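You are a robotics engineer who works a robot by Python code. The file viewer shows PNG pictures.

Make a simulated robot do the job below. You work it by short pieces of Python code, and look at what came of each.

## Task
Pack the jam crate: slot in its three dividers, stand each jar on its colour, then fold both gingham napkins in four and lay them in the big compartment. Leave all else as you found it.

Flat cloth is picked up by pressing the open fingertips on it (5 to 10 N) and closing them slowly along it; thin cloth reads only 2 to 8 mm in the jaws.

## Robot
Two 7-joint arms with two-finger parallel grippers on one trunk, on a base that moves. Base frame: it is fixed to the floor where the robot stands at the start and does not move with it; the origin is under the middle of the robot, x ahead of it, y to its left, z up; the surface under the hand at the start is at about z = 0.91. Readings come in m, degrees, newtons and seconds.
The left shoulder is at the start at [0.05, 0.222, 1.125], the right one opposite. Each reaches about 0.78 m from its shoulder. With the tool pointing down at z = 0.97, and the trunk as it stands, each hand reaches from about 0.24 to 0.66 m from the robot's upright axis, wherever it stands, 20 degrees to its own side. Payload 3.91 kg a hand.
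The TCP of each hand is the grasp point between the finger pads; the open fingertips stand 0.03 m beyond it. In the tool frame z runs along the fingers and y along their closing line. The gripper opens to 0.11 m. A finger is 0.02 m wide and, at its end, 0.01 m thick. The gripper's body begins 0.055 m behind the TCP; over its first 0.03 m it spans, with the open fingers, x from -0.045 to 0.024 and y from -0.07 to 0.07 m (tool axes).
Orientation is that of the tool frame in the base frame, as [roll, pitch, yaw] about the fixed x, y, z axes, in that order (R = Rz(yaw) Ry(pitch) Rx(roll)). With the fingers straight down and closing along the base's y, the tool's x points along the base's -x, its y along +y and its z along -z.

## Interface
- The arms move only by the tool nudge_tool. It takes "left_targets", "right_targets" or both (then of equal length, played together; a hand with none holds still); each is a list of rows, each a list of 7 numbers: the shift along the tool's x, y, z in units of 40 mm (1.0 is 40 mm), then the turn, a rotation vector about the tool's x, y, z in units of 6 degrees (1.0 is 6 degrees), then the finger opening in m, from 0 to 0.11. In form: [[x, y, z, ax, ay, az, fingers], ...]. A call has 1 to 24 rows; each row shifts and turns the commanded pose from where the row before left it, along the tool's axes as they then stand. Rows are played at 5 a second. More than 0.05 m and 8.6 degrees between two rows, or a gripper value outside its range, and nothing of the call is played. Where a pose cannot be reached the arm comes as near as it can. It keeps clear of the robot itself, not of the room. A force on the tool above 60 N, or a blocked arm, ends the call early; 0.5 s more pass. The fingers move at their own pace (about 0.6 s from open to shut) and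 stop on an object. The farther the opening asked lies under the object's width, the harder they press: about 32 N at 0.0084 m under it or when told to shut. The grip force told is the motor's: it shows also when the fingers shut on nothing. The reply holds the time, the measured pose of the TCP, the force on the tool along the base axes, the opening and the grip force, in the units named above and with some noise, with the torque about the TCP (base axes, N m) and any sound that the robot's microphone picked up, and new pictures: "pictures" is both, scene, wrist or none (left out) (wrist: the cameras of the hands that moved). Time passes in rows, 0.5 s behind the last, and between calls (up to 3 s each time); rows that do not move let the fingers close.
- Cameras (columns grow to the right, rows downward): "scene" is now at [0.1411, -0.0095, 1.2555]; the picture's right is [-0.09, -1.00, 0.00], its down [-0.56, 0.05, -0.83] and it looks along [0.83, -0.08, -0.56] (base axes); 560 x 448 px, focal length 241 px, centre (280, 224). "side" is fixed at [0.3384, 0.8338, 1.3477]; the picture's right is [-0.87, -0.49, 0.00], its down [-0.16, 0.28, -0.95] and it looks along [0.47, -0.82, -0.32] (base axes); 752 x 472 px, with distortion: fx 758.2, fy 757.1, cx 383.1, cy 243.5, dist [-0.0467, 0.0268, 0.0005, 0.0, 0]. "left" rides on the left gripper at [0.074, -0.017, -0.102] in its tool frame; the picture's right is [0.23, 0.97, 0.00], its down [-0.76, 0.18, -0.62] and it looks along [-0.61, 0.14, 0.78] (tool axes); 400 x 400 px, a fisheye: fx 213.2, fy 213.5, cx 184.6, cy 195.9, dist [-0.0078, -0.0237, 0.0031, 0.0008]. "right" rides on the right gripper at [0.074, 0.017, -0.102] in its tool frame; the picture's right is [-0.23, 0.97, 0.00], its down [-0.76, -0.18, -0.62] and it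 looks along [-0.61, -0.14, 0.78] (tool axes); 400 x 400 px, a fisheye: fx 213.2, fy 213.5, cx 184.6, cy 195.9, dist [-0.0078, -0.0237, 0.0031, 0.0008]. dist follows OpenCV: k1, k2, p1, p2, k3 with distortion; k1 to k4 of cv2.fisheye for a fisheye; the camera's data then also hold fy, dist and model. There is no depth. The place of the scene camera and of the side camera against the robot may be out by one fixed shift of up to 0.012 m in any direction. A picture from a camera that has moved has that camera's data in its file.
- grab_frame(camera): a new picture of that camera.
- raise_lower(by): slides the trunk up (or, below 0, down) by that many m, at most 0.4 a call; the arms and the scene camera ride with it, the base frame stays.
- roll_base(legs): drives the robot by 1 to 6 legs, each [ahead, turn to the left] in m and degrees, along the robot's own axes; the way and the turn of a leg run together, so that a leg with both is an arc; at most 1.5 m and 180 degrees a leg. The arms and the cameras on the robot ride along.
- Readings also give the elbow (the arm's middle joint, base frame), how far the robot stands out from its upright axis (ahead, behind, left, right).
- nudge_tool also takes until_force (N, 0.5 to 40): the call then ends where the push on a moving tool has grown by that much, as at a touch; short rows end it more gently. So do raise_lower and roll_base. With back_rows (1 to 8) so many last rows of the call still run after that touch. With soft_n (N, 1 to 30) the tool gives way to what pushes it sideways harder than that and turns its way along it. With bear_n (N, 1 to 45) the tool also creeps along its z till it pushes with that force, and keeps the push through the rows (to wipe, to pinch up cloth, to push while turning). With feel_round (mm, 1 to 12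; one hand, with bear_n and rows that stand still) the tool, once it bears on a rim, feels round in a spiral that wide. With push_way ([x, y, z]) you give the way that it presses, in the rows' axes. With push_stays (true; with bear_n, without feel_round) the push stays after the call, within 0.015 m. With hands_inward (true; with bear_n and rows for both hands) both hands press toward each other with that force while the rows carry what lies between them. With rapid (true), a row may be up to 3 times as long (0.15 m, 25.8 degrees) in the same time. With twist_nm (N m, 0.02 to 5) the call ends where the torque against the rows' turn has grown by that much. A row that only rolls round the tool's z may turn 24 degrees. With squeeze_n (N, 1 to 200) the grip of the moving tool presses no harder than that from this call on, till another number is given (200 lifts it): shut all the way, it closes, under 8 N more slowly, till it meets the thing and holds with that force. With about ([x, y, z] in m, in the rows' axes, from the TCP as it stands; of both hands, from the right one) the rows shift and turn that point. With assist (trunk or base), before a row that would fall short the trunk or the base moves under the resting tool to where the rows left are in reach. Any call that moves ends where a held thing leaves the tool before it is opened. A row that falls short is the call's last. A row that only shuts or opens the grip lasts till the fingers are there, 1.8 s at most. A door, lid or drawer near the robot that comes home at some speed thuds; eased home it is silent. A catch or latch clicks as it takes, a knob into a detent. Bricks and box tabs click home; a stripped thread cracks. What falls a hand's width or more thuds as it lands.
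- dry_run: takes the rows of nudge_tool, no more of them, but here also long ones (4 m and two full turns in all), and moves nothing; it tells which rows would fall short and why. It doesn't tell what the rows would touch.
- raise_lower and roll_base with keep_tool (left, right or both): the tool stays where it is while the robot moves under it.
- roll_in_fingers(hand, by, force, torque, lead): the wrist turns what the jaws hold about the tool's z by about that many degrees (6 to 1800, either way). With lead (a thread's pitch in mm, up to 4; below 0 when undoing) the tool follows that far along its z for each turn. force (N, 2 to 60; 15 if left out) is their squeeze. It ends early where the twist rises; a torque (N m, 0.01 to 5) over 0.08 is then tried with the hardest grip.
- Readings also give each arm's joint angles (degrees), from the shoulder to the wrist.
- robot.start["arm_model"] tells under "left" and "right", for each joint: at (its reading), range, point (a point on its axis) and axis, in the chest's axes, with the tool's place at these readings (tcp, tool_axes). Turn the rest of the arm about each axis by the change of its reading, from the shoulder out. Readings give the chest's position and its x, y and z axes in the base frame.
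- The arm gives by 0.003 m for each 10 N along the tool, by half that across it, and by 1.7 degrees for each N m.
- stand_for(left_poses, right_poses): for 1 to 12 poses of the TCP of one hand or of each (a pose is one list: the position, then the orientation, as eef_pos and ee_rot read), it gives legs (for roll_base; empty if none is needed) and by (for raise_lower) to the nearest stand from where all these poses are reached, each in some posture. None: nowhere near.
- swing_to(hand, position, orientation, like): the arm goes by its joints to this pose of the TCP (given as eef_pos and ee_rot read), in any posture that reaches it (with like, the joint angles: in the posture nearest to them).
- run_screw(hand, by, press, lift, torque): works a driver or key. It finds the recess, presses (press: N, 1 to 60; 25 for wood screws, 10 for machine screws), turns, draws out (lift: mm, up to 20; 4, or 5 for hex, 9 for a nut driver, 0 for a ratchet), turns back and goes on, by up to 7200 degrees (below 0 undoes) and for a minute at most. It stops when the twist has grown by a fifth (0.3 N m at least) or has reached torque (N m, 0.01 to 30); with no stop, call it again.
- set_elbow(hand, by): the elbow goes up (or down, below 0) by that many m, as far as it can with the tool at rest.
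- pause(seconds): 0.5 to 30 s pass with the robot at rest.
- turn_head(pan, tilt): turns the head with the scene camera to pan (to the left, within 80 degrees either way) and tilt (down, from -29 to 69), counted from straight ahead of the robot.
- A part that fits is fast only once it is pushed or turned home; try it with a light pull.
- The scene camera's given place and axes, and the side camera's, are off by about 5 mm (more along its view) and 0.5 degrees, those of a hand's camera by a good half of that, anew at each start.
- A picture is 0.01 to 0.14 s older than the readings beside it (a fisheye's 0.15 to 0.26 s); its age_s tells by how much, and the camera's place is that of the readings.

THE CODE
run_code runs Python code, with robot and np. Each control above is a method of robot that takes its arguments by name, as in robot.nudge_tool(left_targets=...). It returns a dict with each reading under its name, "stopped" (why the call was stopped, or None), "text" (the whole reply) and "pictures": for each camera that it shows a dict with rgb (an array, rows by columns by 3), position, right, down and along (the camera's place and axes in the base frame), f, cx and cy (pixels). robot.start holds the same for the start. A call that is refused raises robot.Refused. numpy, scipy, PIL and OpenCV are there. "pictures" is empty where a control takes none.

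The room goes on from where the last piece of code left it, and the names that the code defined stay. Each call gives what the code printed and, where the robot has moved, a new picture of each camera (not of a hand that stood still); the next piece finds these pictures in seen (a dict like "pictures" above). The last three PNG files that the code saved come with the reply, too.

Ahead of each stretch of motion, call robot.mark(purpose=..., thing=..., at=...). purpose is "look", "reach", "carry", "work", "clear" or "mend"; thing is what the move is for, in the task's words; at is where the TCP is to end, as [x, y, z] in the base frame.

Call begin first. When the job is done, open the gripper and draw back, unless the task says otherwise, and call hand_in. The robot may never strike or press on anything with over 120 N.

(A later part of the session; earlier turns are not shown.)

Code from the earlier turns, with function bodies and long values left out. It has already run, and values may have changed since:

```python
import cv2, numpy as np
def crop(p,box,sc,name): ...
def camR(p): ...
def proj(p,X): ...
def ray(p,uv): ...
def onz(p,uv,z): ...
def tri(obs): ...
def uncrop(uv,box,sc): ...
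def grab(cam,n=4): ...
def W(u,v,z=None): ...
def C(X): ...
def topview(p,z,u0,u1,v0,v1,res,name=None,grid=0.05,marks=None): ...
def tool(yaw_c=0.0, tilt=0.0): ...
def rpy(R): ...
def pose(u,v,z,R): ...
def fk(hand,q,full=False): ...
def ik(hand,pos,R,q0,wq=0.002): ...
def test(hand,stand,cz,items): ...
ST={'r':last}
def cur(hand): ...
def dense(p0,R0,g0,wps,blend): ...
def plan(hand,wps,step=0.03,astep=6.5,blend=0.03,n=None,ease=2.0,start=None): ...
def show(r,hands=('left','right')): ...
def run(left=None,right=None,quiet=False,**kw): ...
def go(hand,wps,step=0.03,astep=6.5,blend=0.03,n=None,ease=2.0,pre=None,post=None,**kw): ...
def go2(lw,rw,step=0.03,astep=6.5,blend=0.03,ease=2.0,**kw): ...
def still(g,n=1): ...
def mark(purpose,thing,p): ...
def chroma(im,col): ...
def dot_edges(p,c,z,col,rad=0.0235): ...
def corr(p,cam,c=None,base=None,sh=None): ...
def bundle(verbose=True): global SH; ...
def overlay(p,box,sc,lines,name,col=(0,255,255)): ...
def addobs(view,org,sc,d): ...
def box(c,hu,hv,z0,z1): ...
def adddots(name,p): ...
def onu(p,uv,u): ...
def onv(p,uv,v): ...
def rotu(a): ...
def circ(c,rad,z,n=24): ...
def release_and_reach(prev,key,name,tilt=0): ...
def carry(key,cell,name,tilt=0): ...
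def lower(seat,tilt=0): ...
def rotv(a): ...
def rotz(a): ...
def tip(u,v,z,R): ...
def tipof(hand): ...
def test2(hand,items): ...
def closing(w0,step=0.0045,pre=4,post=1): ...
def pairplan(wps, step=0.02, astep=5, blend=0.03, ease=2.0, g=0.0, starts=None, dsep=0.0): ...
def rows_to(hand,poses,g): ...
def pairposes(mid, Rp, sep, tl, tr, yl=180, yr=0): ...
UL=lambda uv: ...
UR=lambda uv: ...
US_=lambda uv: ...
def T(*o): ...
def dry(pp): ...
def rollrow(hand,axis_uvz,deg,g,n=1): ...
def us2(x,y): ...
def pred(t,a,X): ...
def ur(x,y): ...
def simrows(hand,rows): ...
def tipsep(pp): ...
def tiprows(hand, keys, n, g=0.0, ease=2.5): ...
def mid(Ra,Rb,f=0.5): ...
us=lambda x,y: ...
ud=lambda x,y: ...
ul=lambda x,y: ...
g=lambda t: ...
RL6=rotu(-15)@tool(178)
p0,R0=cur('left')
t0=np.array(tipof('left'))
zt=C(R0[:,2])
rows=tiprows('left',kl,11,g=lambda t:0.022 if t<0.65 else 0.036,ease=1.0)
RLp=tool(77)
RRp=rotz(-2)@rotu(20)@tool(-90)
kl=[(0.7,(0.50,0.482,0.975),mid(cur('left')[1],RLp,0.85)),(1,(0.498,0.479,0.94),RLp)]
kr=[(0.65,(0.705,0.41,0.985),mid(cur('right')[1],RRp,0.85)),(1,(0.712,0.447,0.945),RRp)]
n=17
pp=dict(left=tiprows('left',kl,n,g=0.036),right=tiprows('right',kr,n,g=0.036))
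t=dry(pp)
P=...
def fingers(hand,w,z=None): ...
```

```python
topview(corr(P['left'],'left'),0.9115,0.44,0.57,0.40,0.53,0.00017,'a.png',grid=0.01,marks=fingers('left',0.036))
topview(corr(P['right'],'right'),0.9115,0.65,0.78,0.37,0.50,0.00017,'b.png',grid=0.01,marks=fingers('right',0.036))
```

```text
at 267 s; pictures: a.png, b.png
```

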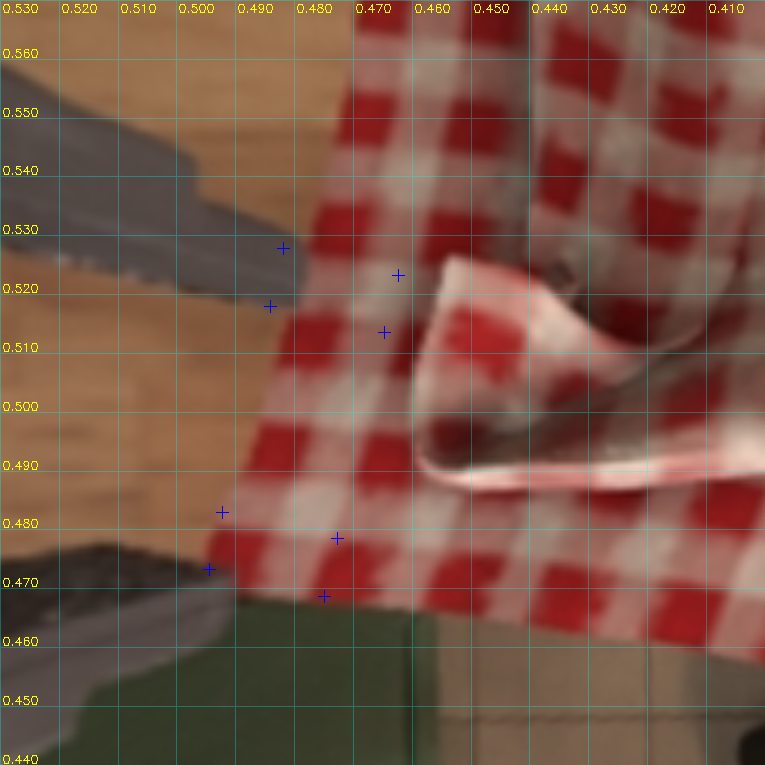

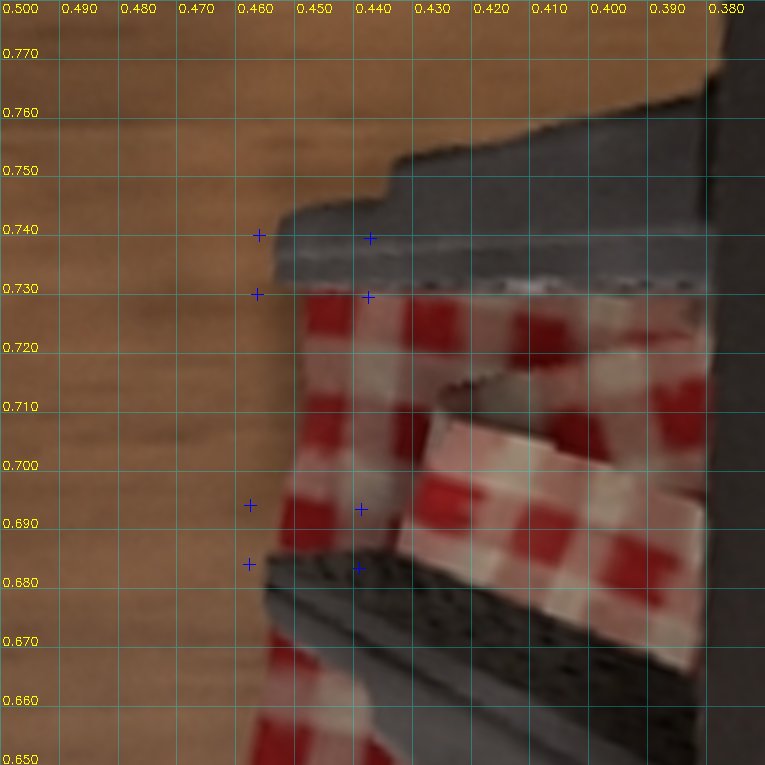

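```python
pp=dict(left=tiprows('left',[(1,(0.501,0.478,0.9135),RLp)],3,g=0.036,ease=1.0),right=tiprows('right',[(1,(0.710,0.4505,0.917),RRp)],3,g=0.036,ease=1.0))
mark('reach','red napkin',tip(0.710,0.4505,0.915,RRp))
r0=run(**pp)
r=run(left=still(0.036,6),right=still(0.036,6),bear_n=8,push_stays=True)
print(tipof('left'),tipof('right'))
```

```text
left uvz [0.5008 0.4783 0.944 ] rot [-0.2 -0.  77.2] F [0.2 0.3 1.1] T [-0.06 -0.18 -0.04] w 0.0359 gf 0.1 q [  98.   40. -111.  110.  -90.   73.  -54.]
right uvz [0.7099 0.4401 0.946 ] rot [  6.1  19.1 -90.9] F [-0.3  0.3  0. ] T [-0.08 -0.09 -0.06] w 0.0359 gf 0.0 q [ 85.  -1. -96.  41. -79.  64. -28.]
  >> left joints allow a turn about the tool's z of: [110.0, -220.0]
  >> right joints allow a turn about the tool's z of: [200.0, -140.0]
  t 268.0 chest z 1.1931
left uvz [0.5004 0.478  0.941 ] rot [-0.2 -0.2 77.2] F [0.7 1.2 7.1] T [ 0.16 -0.    0.03] w 0.0359 gf 0.0 q [  97.   40. -111.  110.  -90.   73.  -54.]
right uvz [0.7095 0.4427 0.9428] rot [  6.3  19.1 -90.8] F [ 1.2 -1.   8.6] T [ 0.04 -0.01 -0.06] w 0.0359 gf 0.3 q [ 84.  -2. -96.  40. -79.  64. -29.]
  >> left joints allow a turn about the tool's z of: [110.0, -220.0]
  >> right joints allow a turn about the tool's z of: [200.0, -140.0]
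  t 269.4 chest z 1.1931
[0.5005 0.4781 0.911 ] [0.7098 0.453  0.9146]
at 269 s; pictures: scene, right, left, side
```

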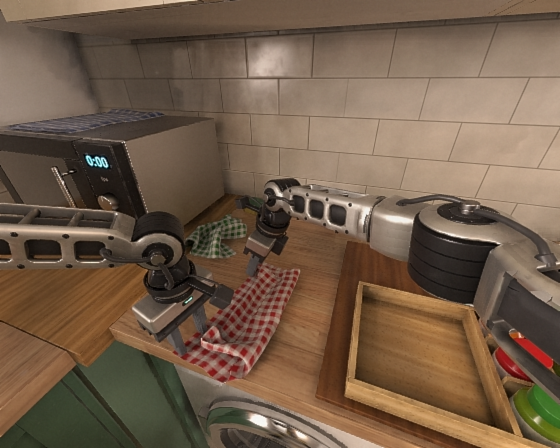

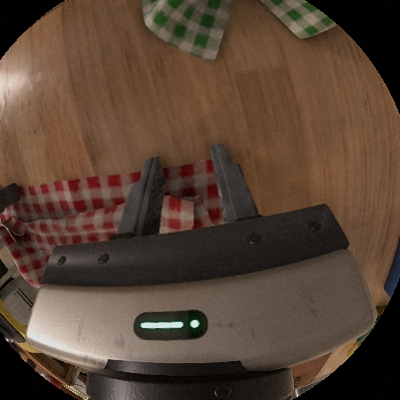

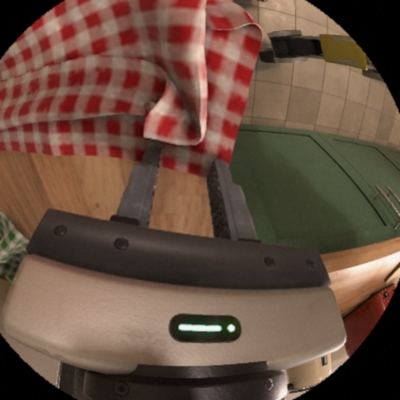

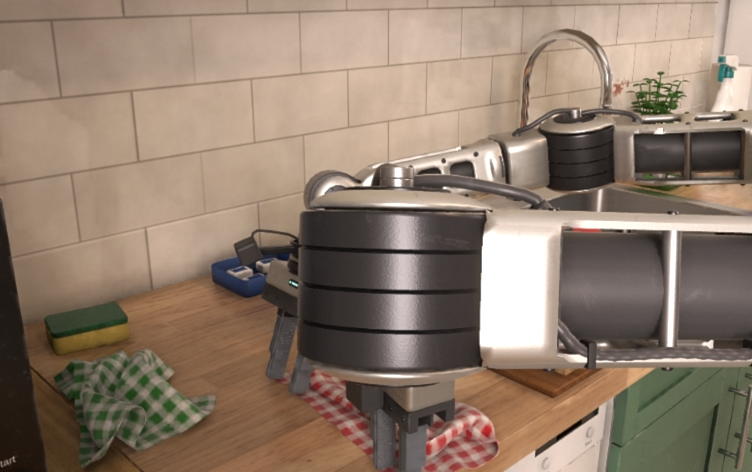

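```python
for h in ('left','right'): print(h,'closing axis slope deg',np.degrees(np.arcsin(cur(h)[1][2,1])), C(cur(h)[1][:,1]))
mark('work','red napkin',cur('right')[0])
r=run(left=closing(0.036,pre=1),right=closing(0.036,pre=1),bear_n=8)
P={c:grab(c,3) for c in ['scene','right','left']}
crop(P['left'],(100,60,280,220),5,'a.png')
crop(P['right'],(100,100,280,240),5,'b.png')
print(tipof('left'),tipof('right'))
```

```text
left closing axis slope deg -0.09999939076516123 [-0.9751  0.2216 -0.0017]
right closing axis slope deg -7.951386703658792e-15 [ 0.9995 -0.0332 -0.    ]
left uvz [0.5004 0.4776 0.9409] rot [-0.3 -0.  76.8] F [-0.8  0.8  8.2] T [ 0.   -0.24  0.09] w 0.0 gf 25.3 q [  97.   40. -111.  110.  -90.   73.  -54.]
right uvz [0.7094 0.4431 0.9429] rot [  6.4  19.5 -91.1] F [-0.1 -0.3  8.2] T [ 0.21 -0.02 -0.12] w 0.0019 gf 32.5 q [ 84.  -2. -96.  40. -80.  64. -29.]
  >> left joints allow a turn about the tool's z of: [110.0, -220.0]
  >> right joints allow a turn about the tool's z of: [200.0, -140.0]
  t 273.2 chest z 1.1931
[0.5005 0.4776 0.9109] [0.7098 0.4536 0.9148]
at 273 s; pictures: scene, right, left, side, a.png, b.png
```

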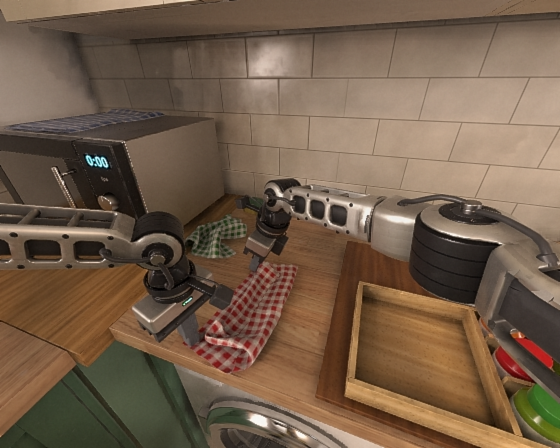

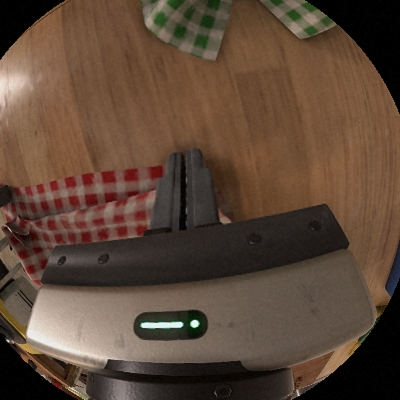

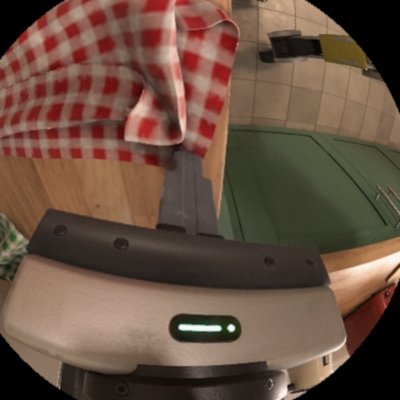

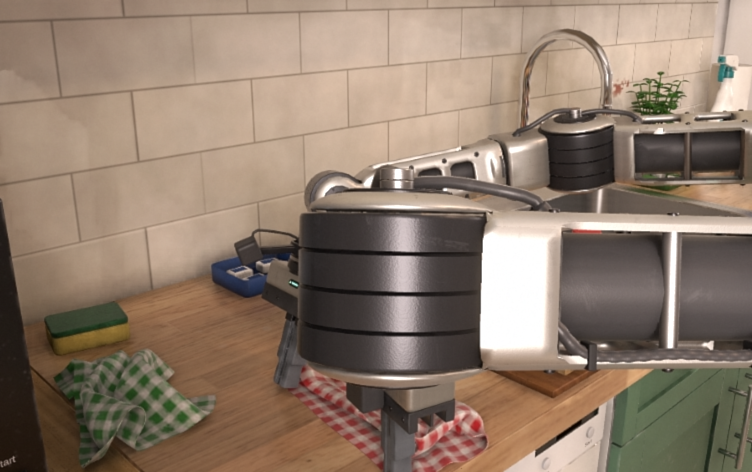

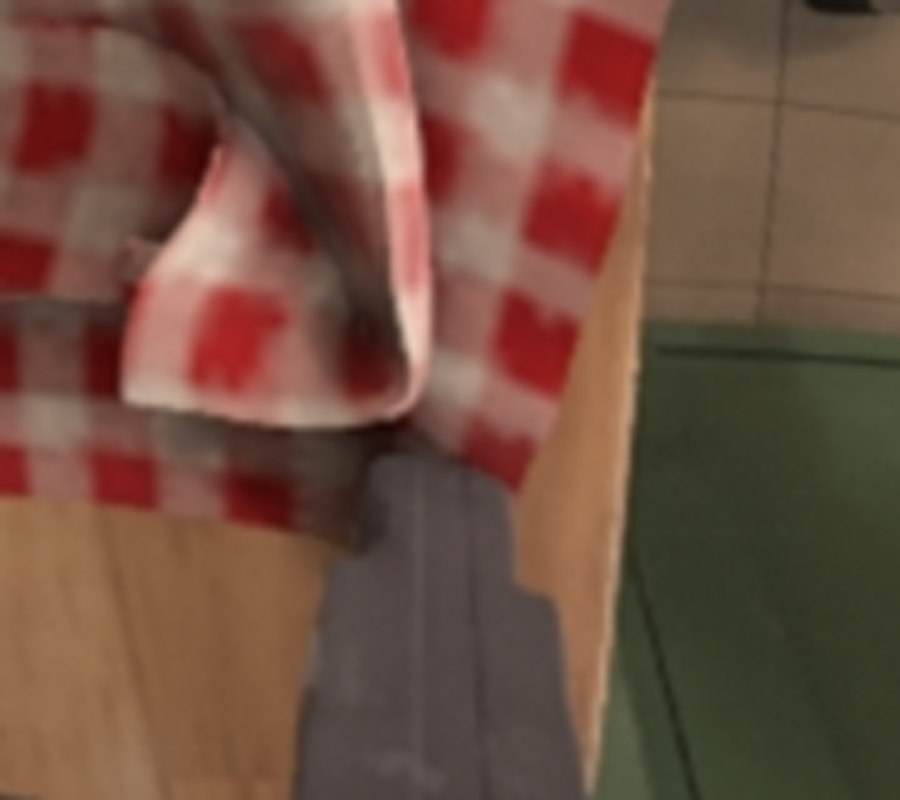

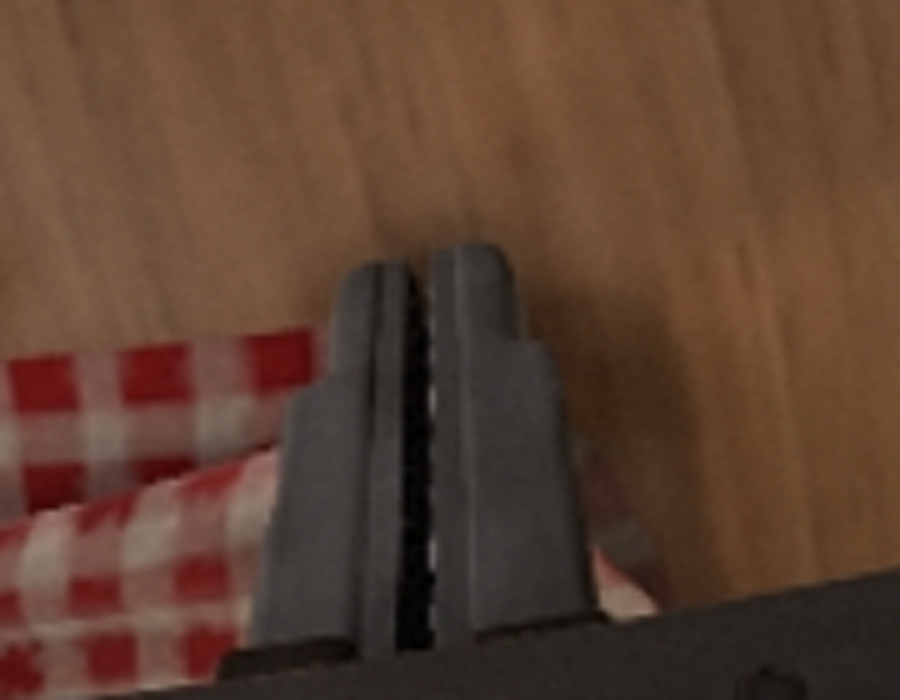

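```python
RLp=tool(78)
rows=tiprows('left',[(0.4,(0.503,0.478,0.921),RLp),(1,(0.515,0.477,0.921),RLp)],4,g=lambda t:0.0 if t<0.2 else 0.036,ease=1.0)
mark('mend','red napkin',tip(0.515,0.477,0.912,RLp))
r=run(left=rows)
p=grab('left',5)
topview(corr(p,'left'),0.9115,0.45,0.58,0.40,0.53,0.00017,'a.png',grid=0.01,marks=fingers('left',0.036))
print(tipof('left'),tipof('right'))
```

```text
left uvz [0.5152 0.4768 0.9472] rot [ 0.1 -0.4 78.1] F [-1.   1.3 -0.7] T [-0.01 -0.28 -0.02] w 0.0359 gf 0.1 q [  97.   38. -110.  106.  -89.   74.  -54.]
  >> left joints allow a turn about the tool's z of: [110.0, -230.0]
  t 275.0 chest z 1.1931
[0.5151 0.477  0.9172] [0.7099 0.4537 0.9148]
at 275 s; pictures: scene, left, side, a.png
```

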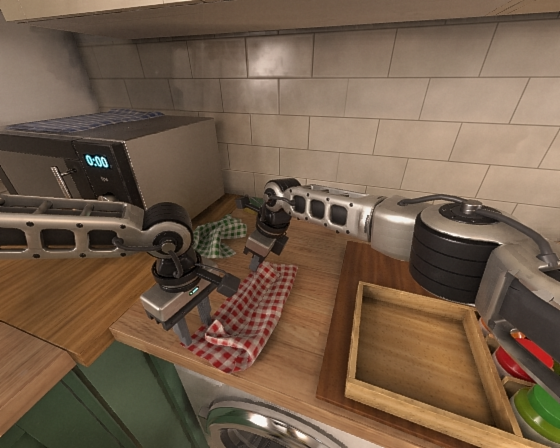

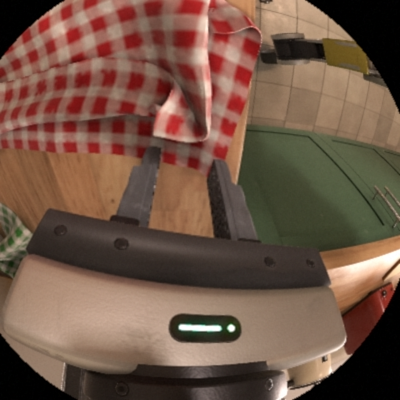

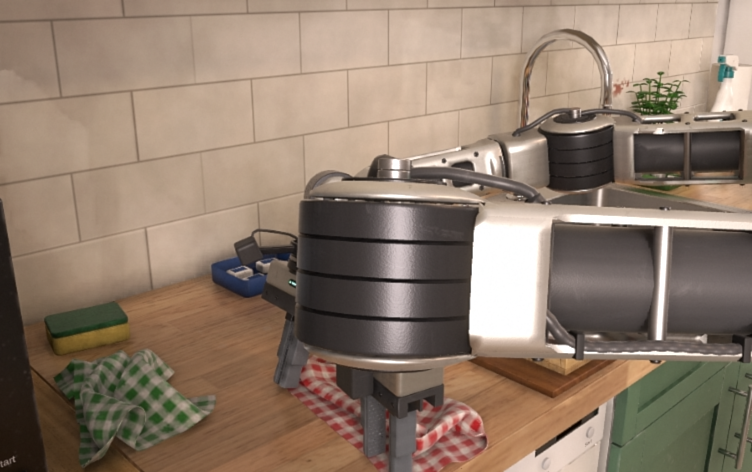

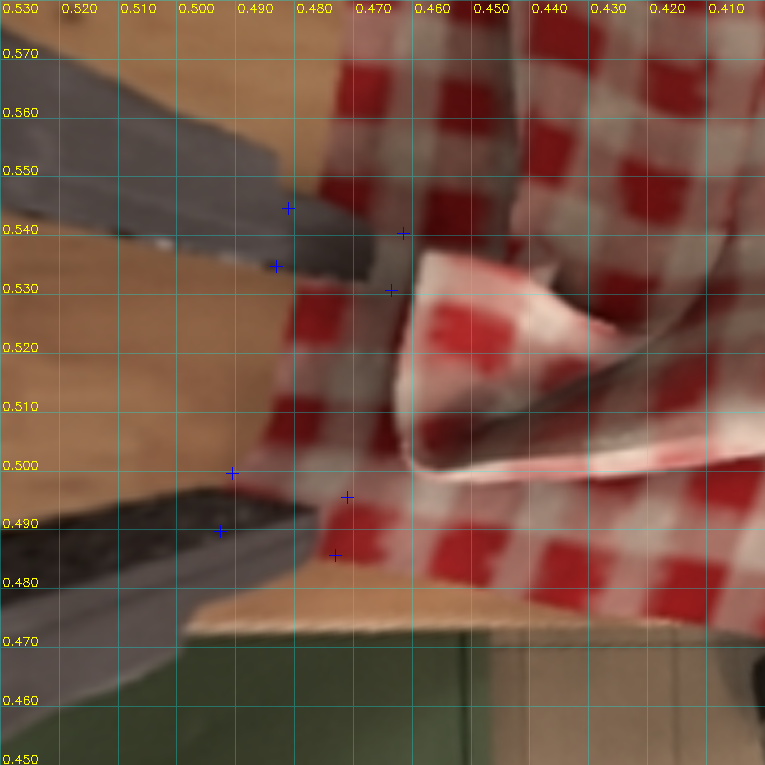

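```python
def closing1(w0,sy,pre=5,step=0.0045,post=1,extra=0.002):
    # close with one finger at rest: sy=+1 keeps the +y finger still
    ws=[float(w) for w in np.arange(w0-step,0.0035,-step)]+[0.0]
    d=(w0/2+extra)/len(ws)/0.04*sy
    rows=[[0,0,0,0,0,0,w0] for i in range(pre)]+[[0,0,0,0,0,0,w] for w in ws]+[[0,0,0,0,0,0,0.0] for i in range(post)]
    for i in range(len(ws)): rows[pre-1+i][1]=d
    return rows
rows=plan('left',[(tip(0.515,0.477,0.913,RLp),RLp,0.036)],n=1)
r=run(left=rows,quiet=True)
mark('work','red napkin',tip(0.534,0.473,0.911,RLp))
r=run(left=closing1(0.036,-1),bear_n=8)
P={c:grab(c,3) for c in ['scene','left']}
crop(P['left'],(100,60,280,220),5,'a.png')
print(tipof('left'),tipof('right'),r['right_grip_width'])
```

```text
left uvz [0.5348 0.4731 0.9409] rot [-0.   0.  78.2] F [-1.6  2.   6.5] T [ 0.09 -0.18  0.06] w 0.0019 gf 31.9 q [  96.   35. -109.  101.  -88.   74.  -56.]
  >> left joints allow a turn about the tool's z of: [110.0, -230.0]
  t 278.8 chest z 1.1931
[0.5348 0.4731 0.9109] [0.7099 0.4537 0.9148] 0.0019
at 279 s; pictures: scene, left, side, a.png
```

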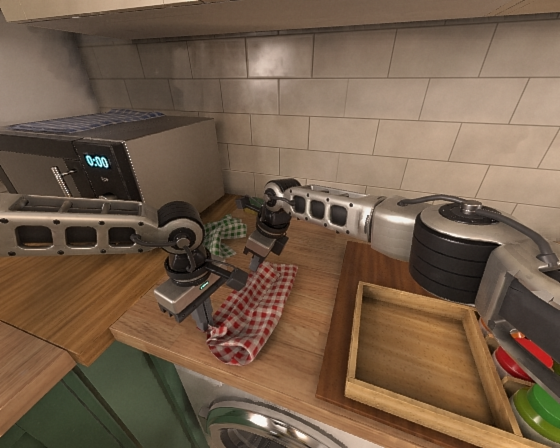

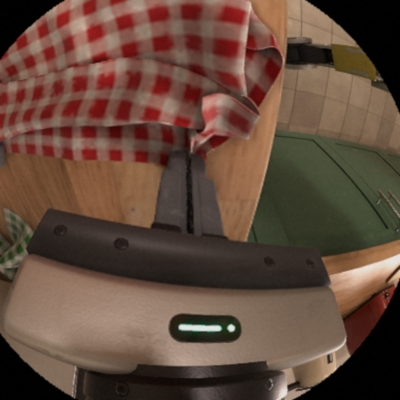

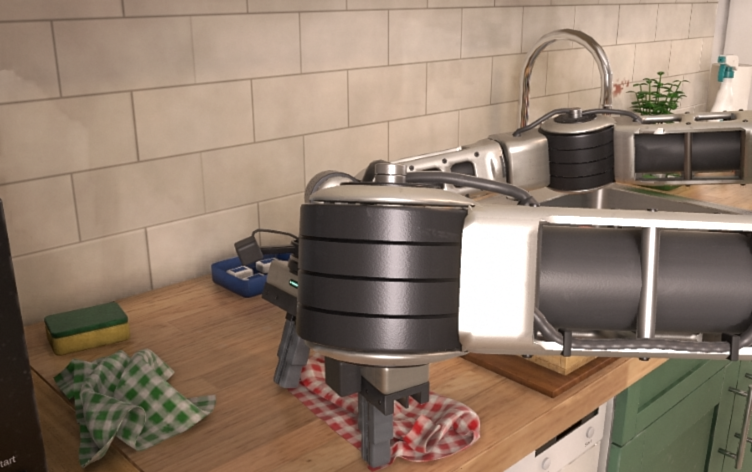

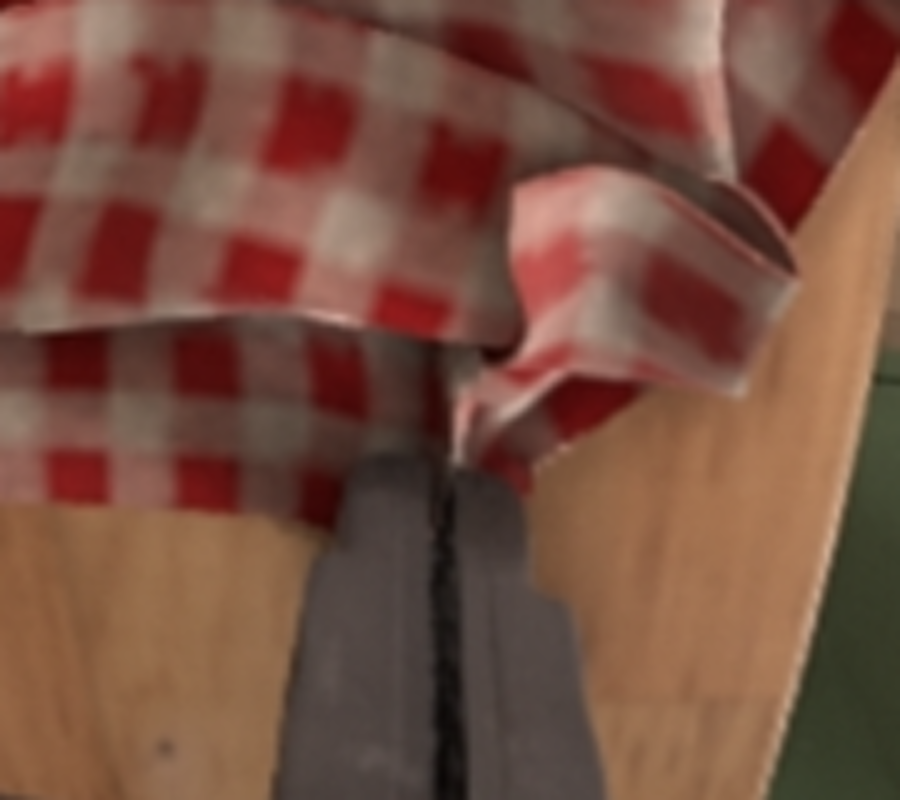

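```python
RLh=rotv(-8)@rotu(22)@tool(90); RRh=rotv(-8)@rotu(35)@tool(-90)
La=cur('left')[1]; Ra=cur('right')[1]
kl=[(0.15,(0.535,0.468,0.95),mid(La,RLh,0.15)),(0.55,(0.535,0.45,1.08),mid(La,RLh,0.7)),(1,(0.535,0.45,1.215),RLh)]
kr=[(0.15,(0.710,0.45,0.953),mid(Ra,RRh,0.15)),(0.55,(0.710,0.44,1.083),mid(Ra,RRh,0.7)),(1,(0.711,0.445,1.218),RRh)]
n=16
pp=dict(left=tiprows('left',kl,n),right=tiprows('right',kr,n))
print(tipsep(pp)); t=dry(pp); print(t)
if t.startswith('every'):
    mark('mend','red napkin',tip(*kr[-1][1],RRh))
    r=run(**pp)
    P={c:grab(c,3) for c in ['scene','side','right','left']}
    print(tipof('left'),tipof('right'))
    crop(P['scene'],(130,80,330,350),4,'a.png')
    crop(P['side'],(230,60,480,450),2.6,'b.png')
```

```text
[0.176 0.176 0.176 0.176 0.176 0.175 0.175 0.175 0.175 0.175 0.175 0.176 0.176 0.176 0.176 0.176]
every row is in reach
left uvz [0.5327 0.4411 1.239 ] rot [-14.6 -17.7  93.5] F [ 0.7  1.8 -0.4] T [ 0.   -0.07 -0.01] w 0.0019 gf 31.5 q [ 134.   21. -104.   93.  -69.  103.  -43.]
right uvz [0.7086 0.4296 1.2384] rot [ 20.1  29.6 -82. ] F [ 1.7  0.4 -2.8] T [0.13 0.11 0.13] w 0.0016 gf 32.1 q [109.   7. -82.  51. -73.  75. -26.]
  >> left joints allow a turn about the tool's z of: [130.0, -230.0]
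  >> right joints allow a turn about the tool's z of: [200.0, -140.0]
  t 282.5 chest z 1.1928
[0.5366 0.452  1.2113] [0.7119 0.4466 1.2139]
at 285 s; pictures: scene, right, left, side, a.png, b.png
```

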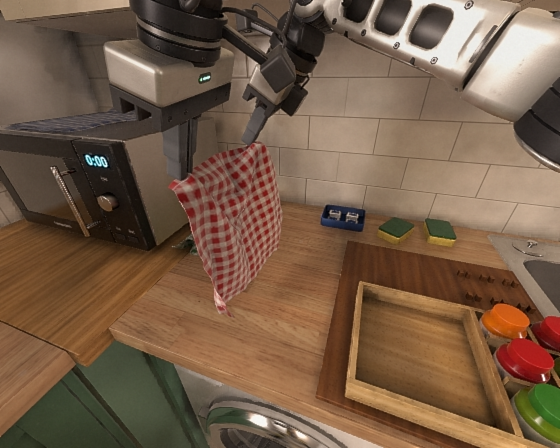

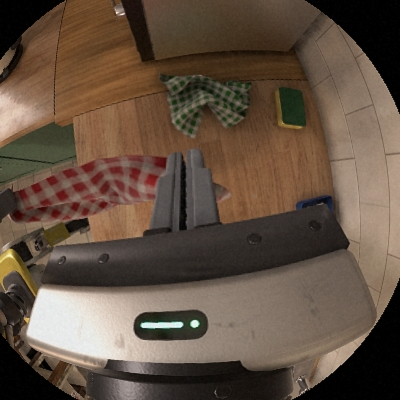

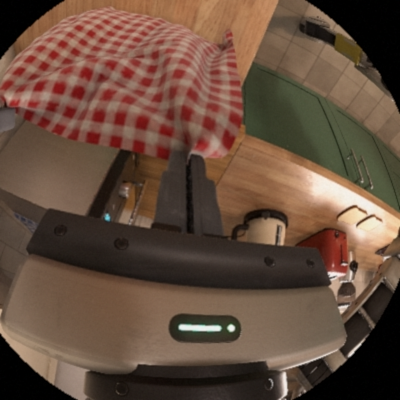

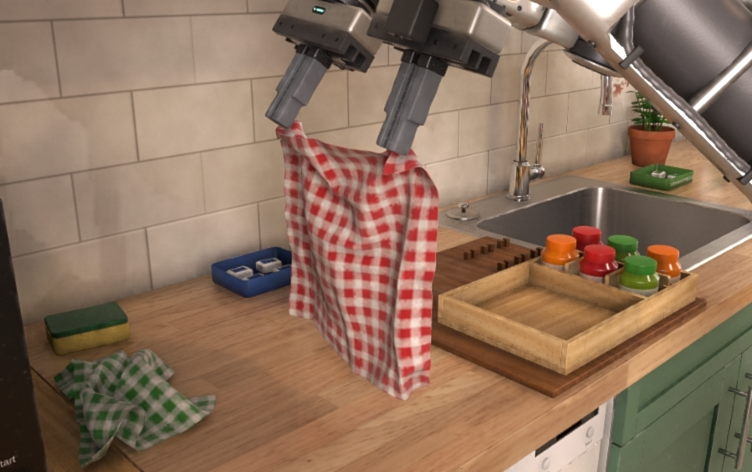

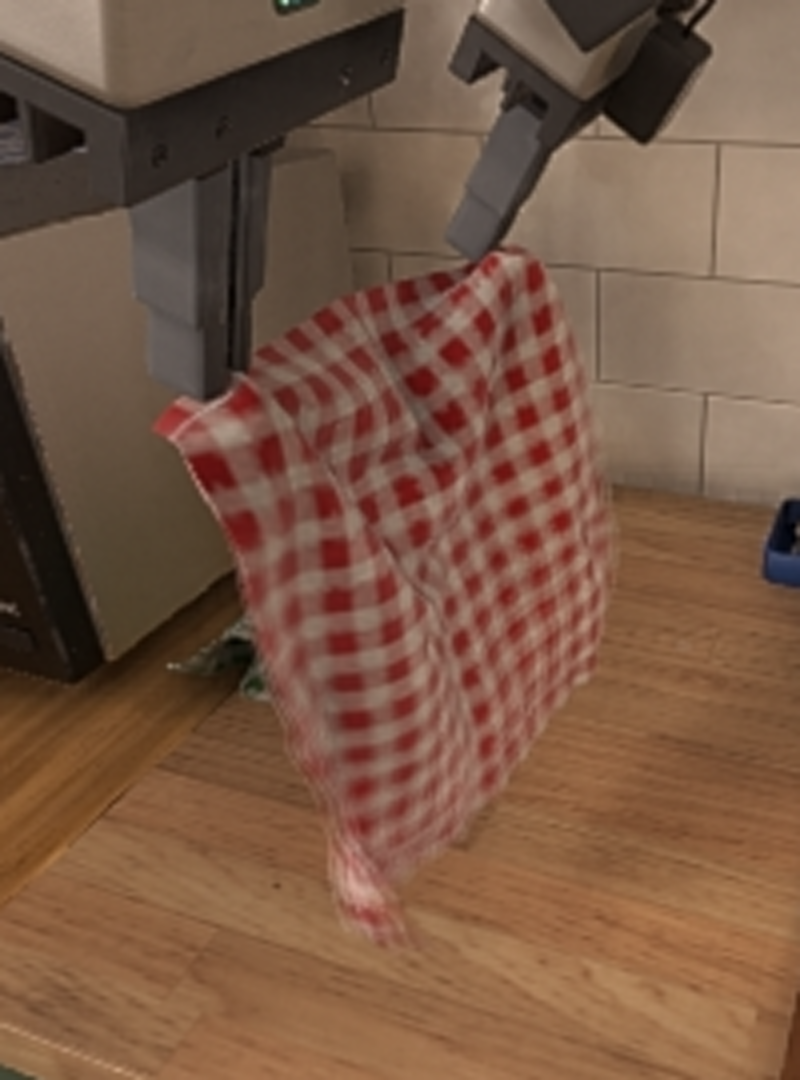

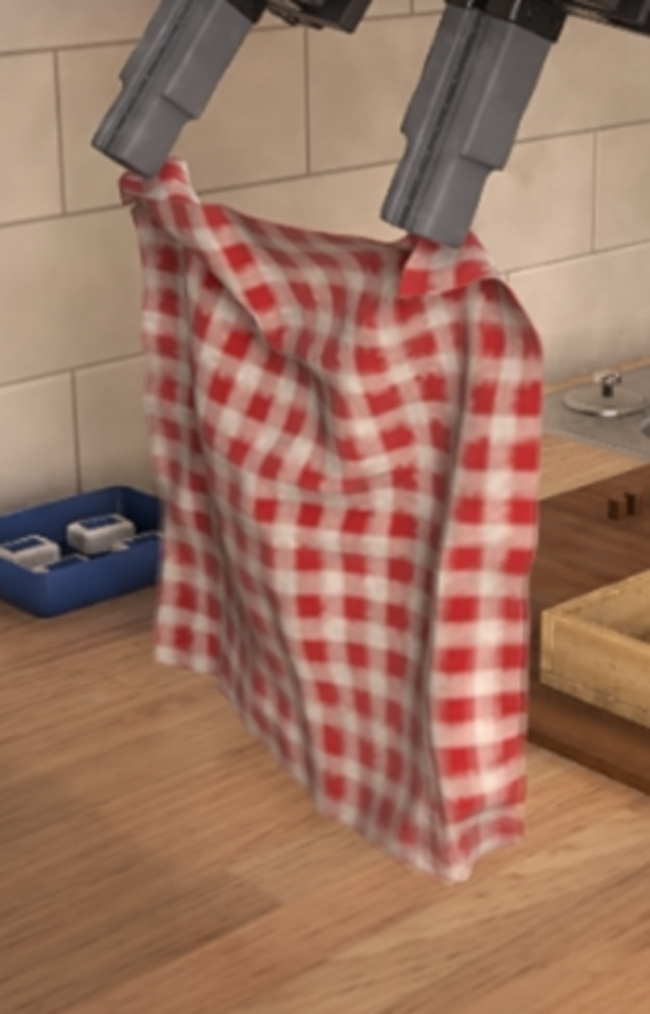

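```python
r=robot.pause(seconds=1.0); ST['r']=r; show(r)
P={c:grab(c,2) for c in ['scene','side','right','left']}
crop(P['scene'],(130,80,330,350),4,'a.png')
crop(P['side'],(230,60,480,450),2.6,'b.png')
crop(P['left'],(0,0,280,200),4,'c.png')
```

```text
left uvz [0.5327 0.4412 1.2389] rot [-14.6 -17.7  93.5] F [ 0.9  1.9 -0.6] T [-0.01 -0.07 -0.02] w 0.0019 gf 32.3 q [ 134.   21. -104.   93.  -69.  103.  -43.]
right uvz [0.7086 0.4296 1.238 ] rot [ 20.1  29.6 -82. ] F [ 1.7  0.4 -2.8] T [0.14 0.11 0.12] w 0.0016 gf 31.5 q [109.   7. -83.  51. -73.  75. -26.]
  t 285.8 chest z 1.1928
at 286 s; pictures: scene, side, a.png, b.png, c.png
```

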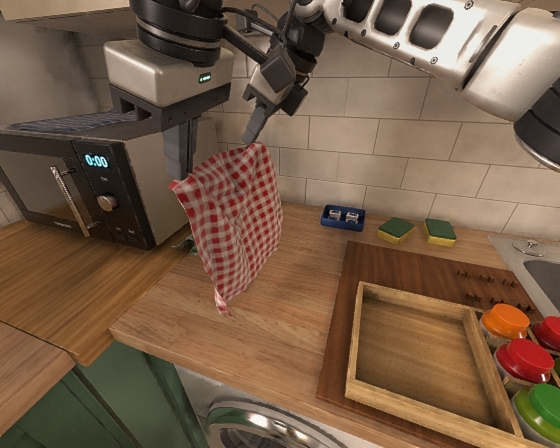

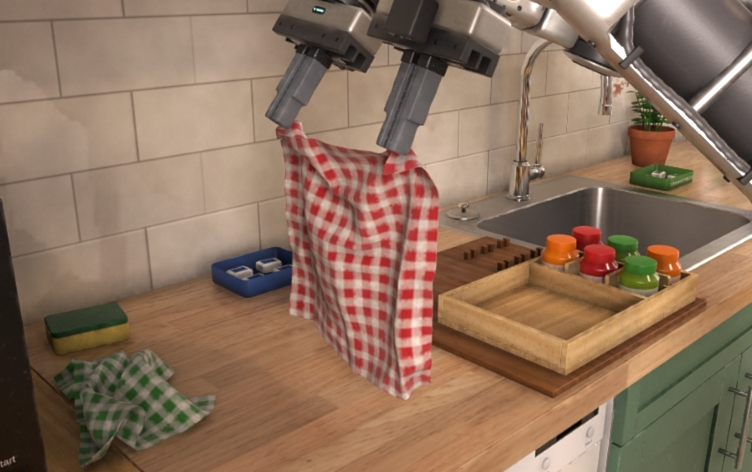

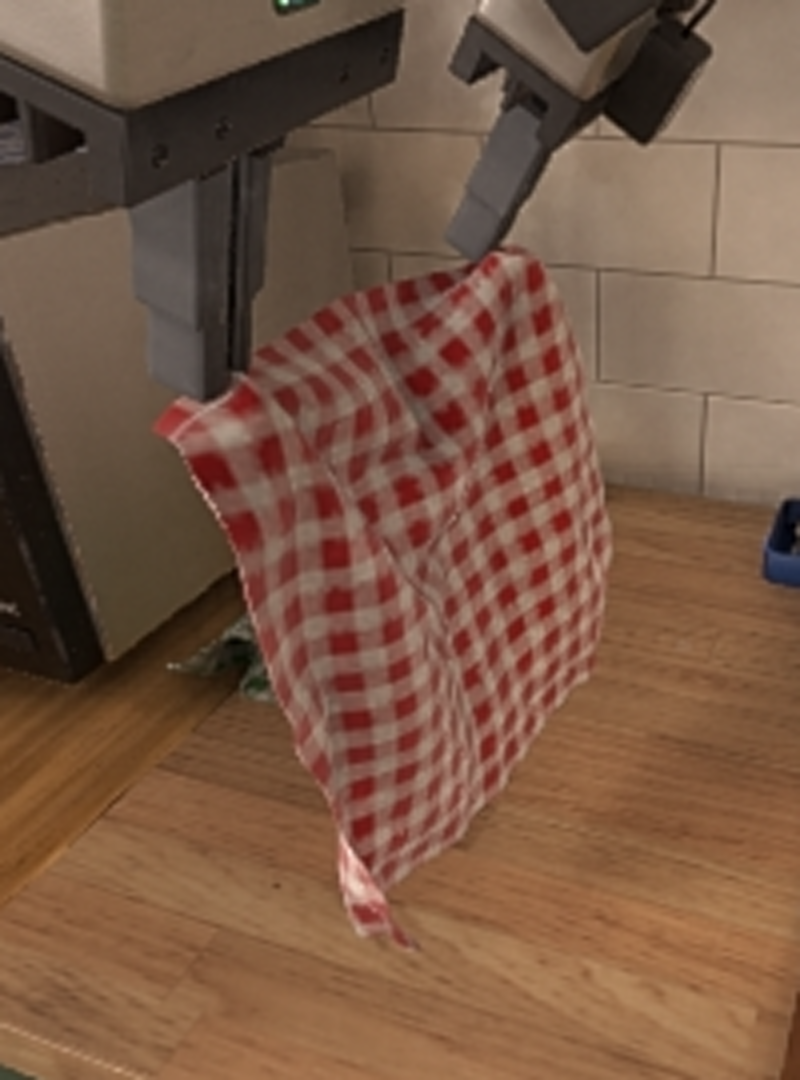

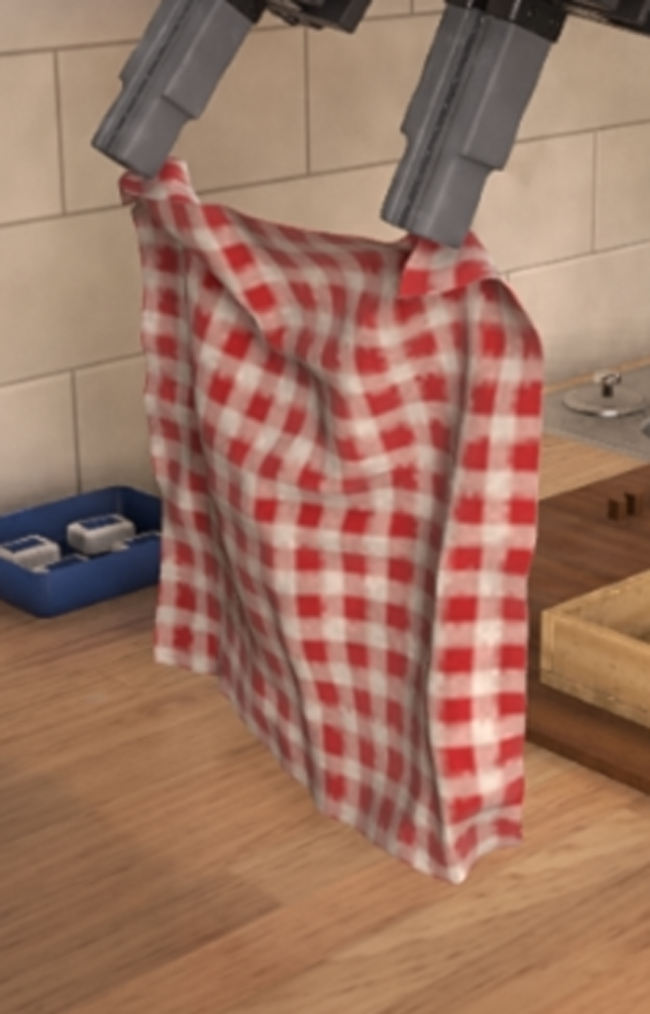

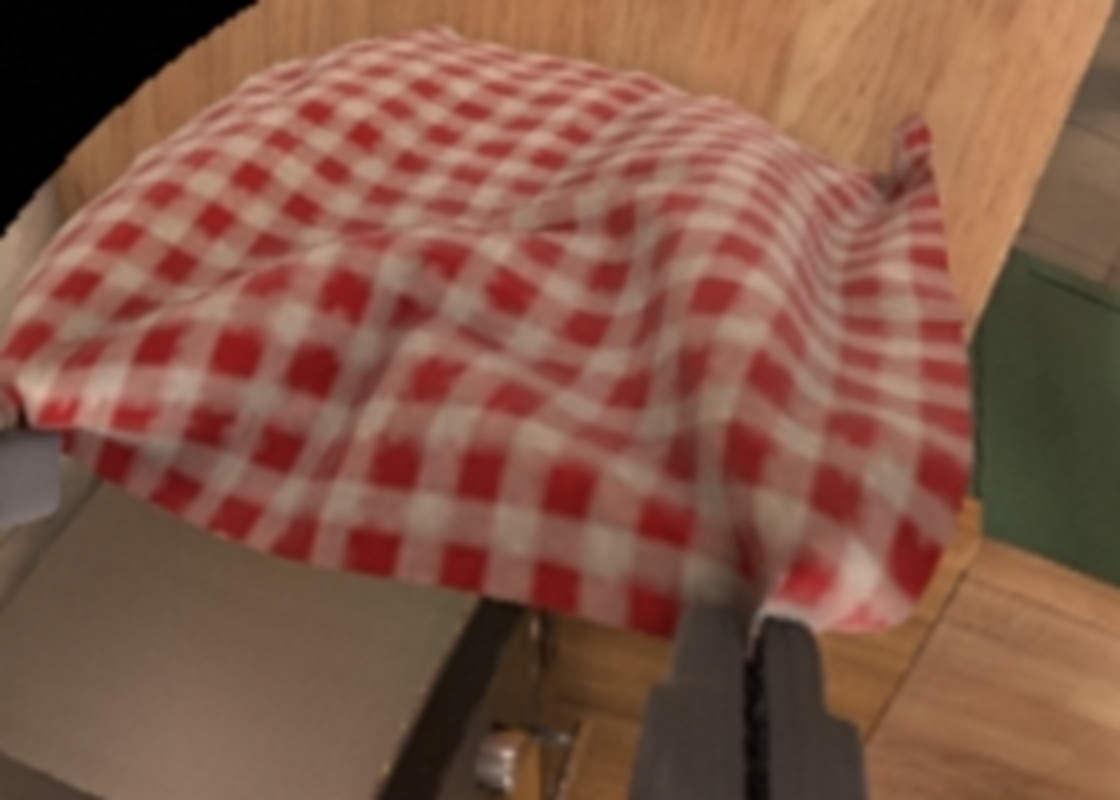

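```python
S=corr(P['scene'],'scene'); Sd=corr(P['side'],'side'); Lc=corr(P['left'],'left')
us=lambda x,y: uncrop((x,y),(130,80,330,350),4)
ud=lambda x,y: uncrop((x,y),(230,60,480,450),2.6)
ul=lambda x,y: uncrop((x,y),(0,0,280,200),4)
for k,a,b in [('near low corner',(417,948),(524,840)),('near bend',(358,935),(458,882)),('far low',(590,680),(215,672)),('near top corner',(155,428),(400,295))]:
    X,e=tri([(S,us(*a)),(Sd,ud(*b))]); print(k,C(X),e)
print([onv(Sd,ud(158,660),v) for v in (0.41,0.43,0.45)])
print([onv(Sd,ud(320,810),v) for v in (0.41,0.43,0.45)])
```

```text
near low corner [0.5258 0.4047 0.9663] [array([-0.1,  0.5]), array([-0.6, -0.6])]
near bend [0.5289 0.4361 0.9587] [array([-0. ,  0.1]), array([-0.1, -0.1])]
far low [0.7217 0.3998 0.9689] [array([ 0. , -0.6]), array([0.6, 1. ])]
near top corner [0.5235 0.4701 1.1903] [array([0. , 1.1]), array([-0.6, -1.6])]
[array([[0.7523, 0.41  , 0.9693]]), array([[0.7238, 0.43  , 0.9845]]), array([[0.6953, 0.45  , 0.9996]])]
[array([[0.6389, 0.41  , 0.9364]]), array([[0.6151, 0.43  , 0.9529]]), array([[0.5914, 0.45  , 0.9695]])]
at 286 s; pictures: none, as the robot has not moved
```

```python
RL1=rotv(-6)@rotu(20)@tool(90); RR1=rotv(-8)@rotu(35)@tool(-90)
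kr=[(0.22,(0.716,0.482,1.172),RR1),(0.47,(0.718,0.425,1.122),RR1),(1,(0.719,0.30,1.038),rotv(-4)@rotu(25)@tool(-90))]
kl=[(0.22,(0.532,0.484,1.170),RL1),(0.47,(0.531,0.427,1.120),RL1),(1,(0.531,0.302,1.036),rotv(-4)@rotu(15)@tool(90))]
n=18
pp=dict(left=tiprows('left',kl,n),right=tiprows('right',kr,n))
print(tipsep(pp)); t=dry(pp); print(t)
if t.startswith('every'):
    mark('work','red napkin',tip(*kr[-1][1],kr[-1][2]))
    r=run(**pp)
    P={c:grab(c,3) for c in ['scene','side','right','left']}
    print(tipof('left'),tipof('right'))
    topview(corr(P['scene'],'scene'),0.912,0.44,0.80,0.24,0.54,0.0004,'a.png')
    crop(P['side'],(230,180,530,472),3.5,'b.png')
    topview(corr(P['right'],'right'),0.912,0.44,0.80,0.24,0.54,0.0004,'c.png')
```

```text
[0.176 0.178 0.181 0.184 0.184 0.185 0.186 0.187 0.187 0.188 0.188 0.188 0.188 0.188 0.188 0.188 0.188 0.188]
every row is in reach
left uvz [0.529 0.295 1.065] rot [ -8.6 -13.1  91.7] F [1.3 3.  1.9] T [-0.42 -0.01 -0.05] w 0.0019 gf 32.3 q [ 117.    0. -106.   96.  -73.   86.  -19.]
right uvz [0.7172 0.288  1.065 ] rot [ 12.2  22.6 -86.7] F [-1.1  1.4 -0.3] T [-0.24 -0.03  0.07] w 0.0016 gf 31.8 q [ 97.  35. -92.  84. -79.  68. -24.]
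  >> left joints allow a turn about the tool's z of: [150.0, -210.0]
  >> right joints allow a turn about the tool's z of: [200.0, -150.0]
  t 290.4 chest z 1.1929
[0.531  0.3029 1.0361] [0.7191 0.3008 1.0379]
at 290 s; pictures: scene, right, left, side, a.png, b.png, c.png
```

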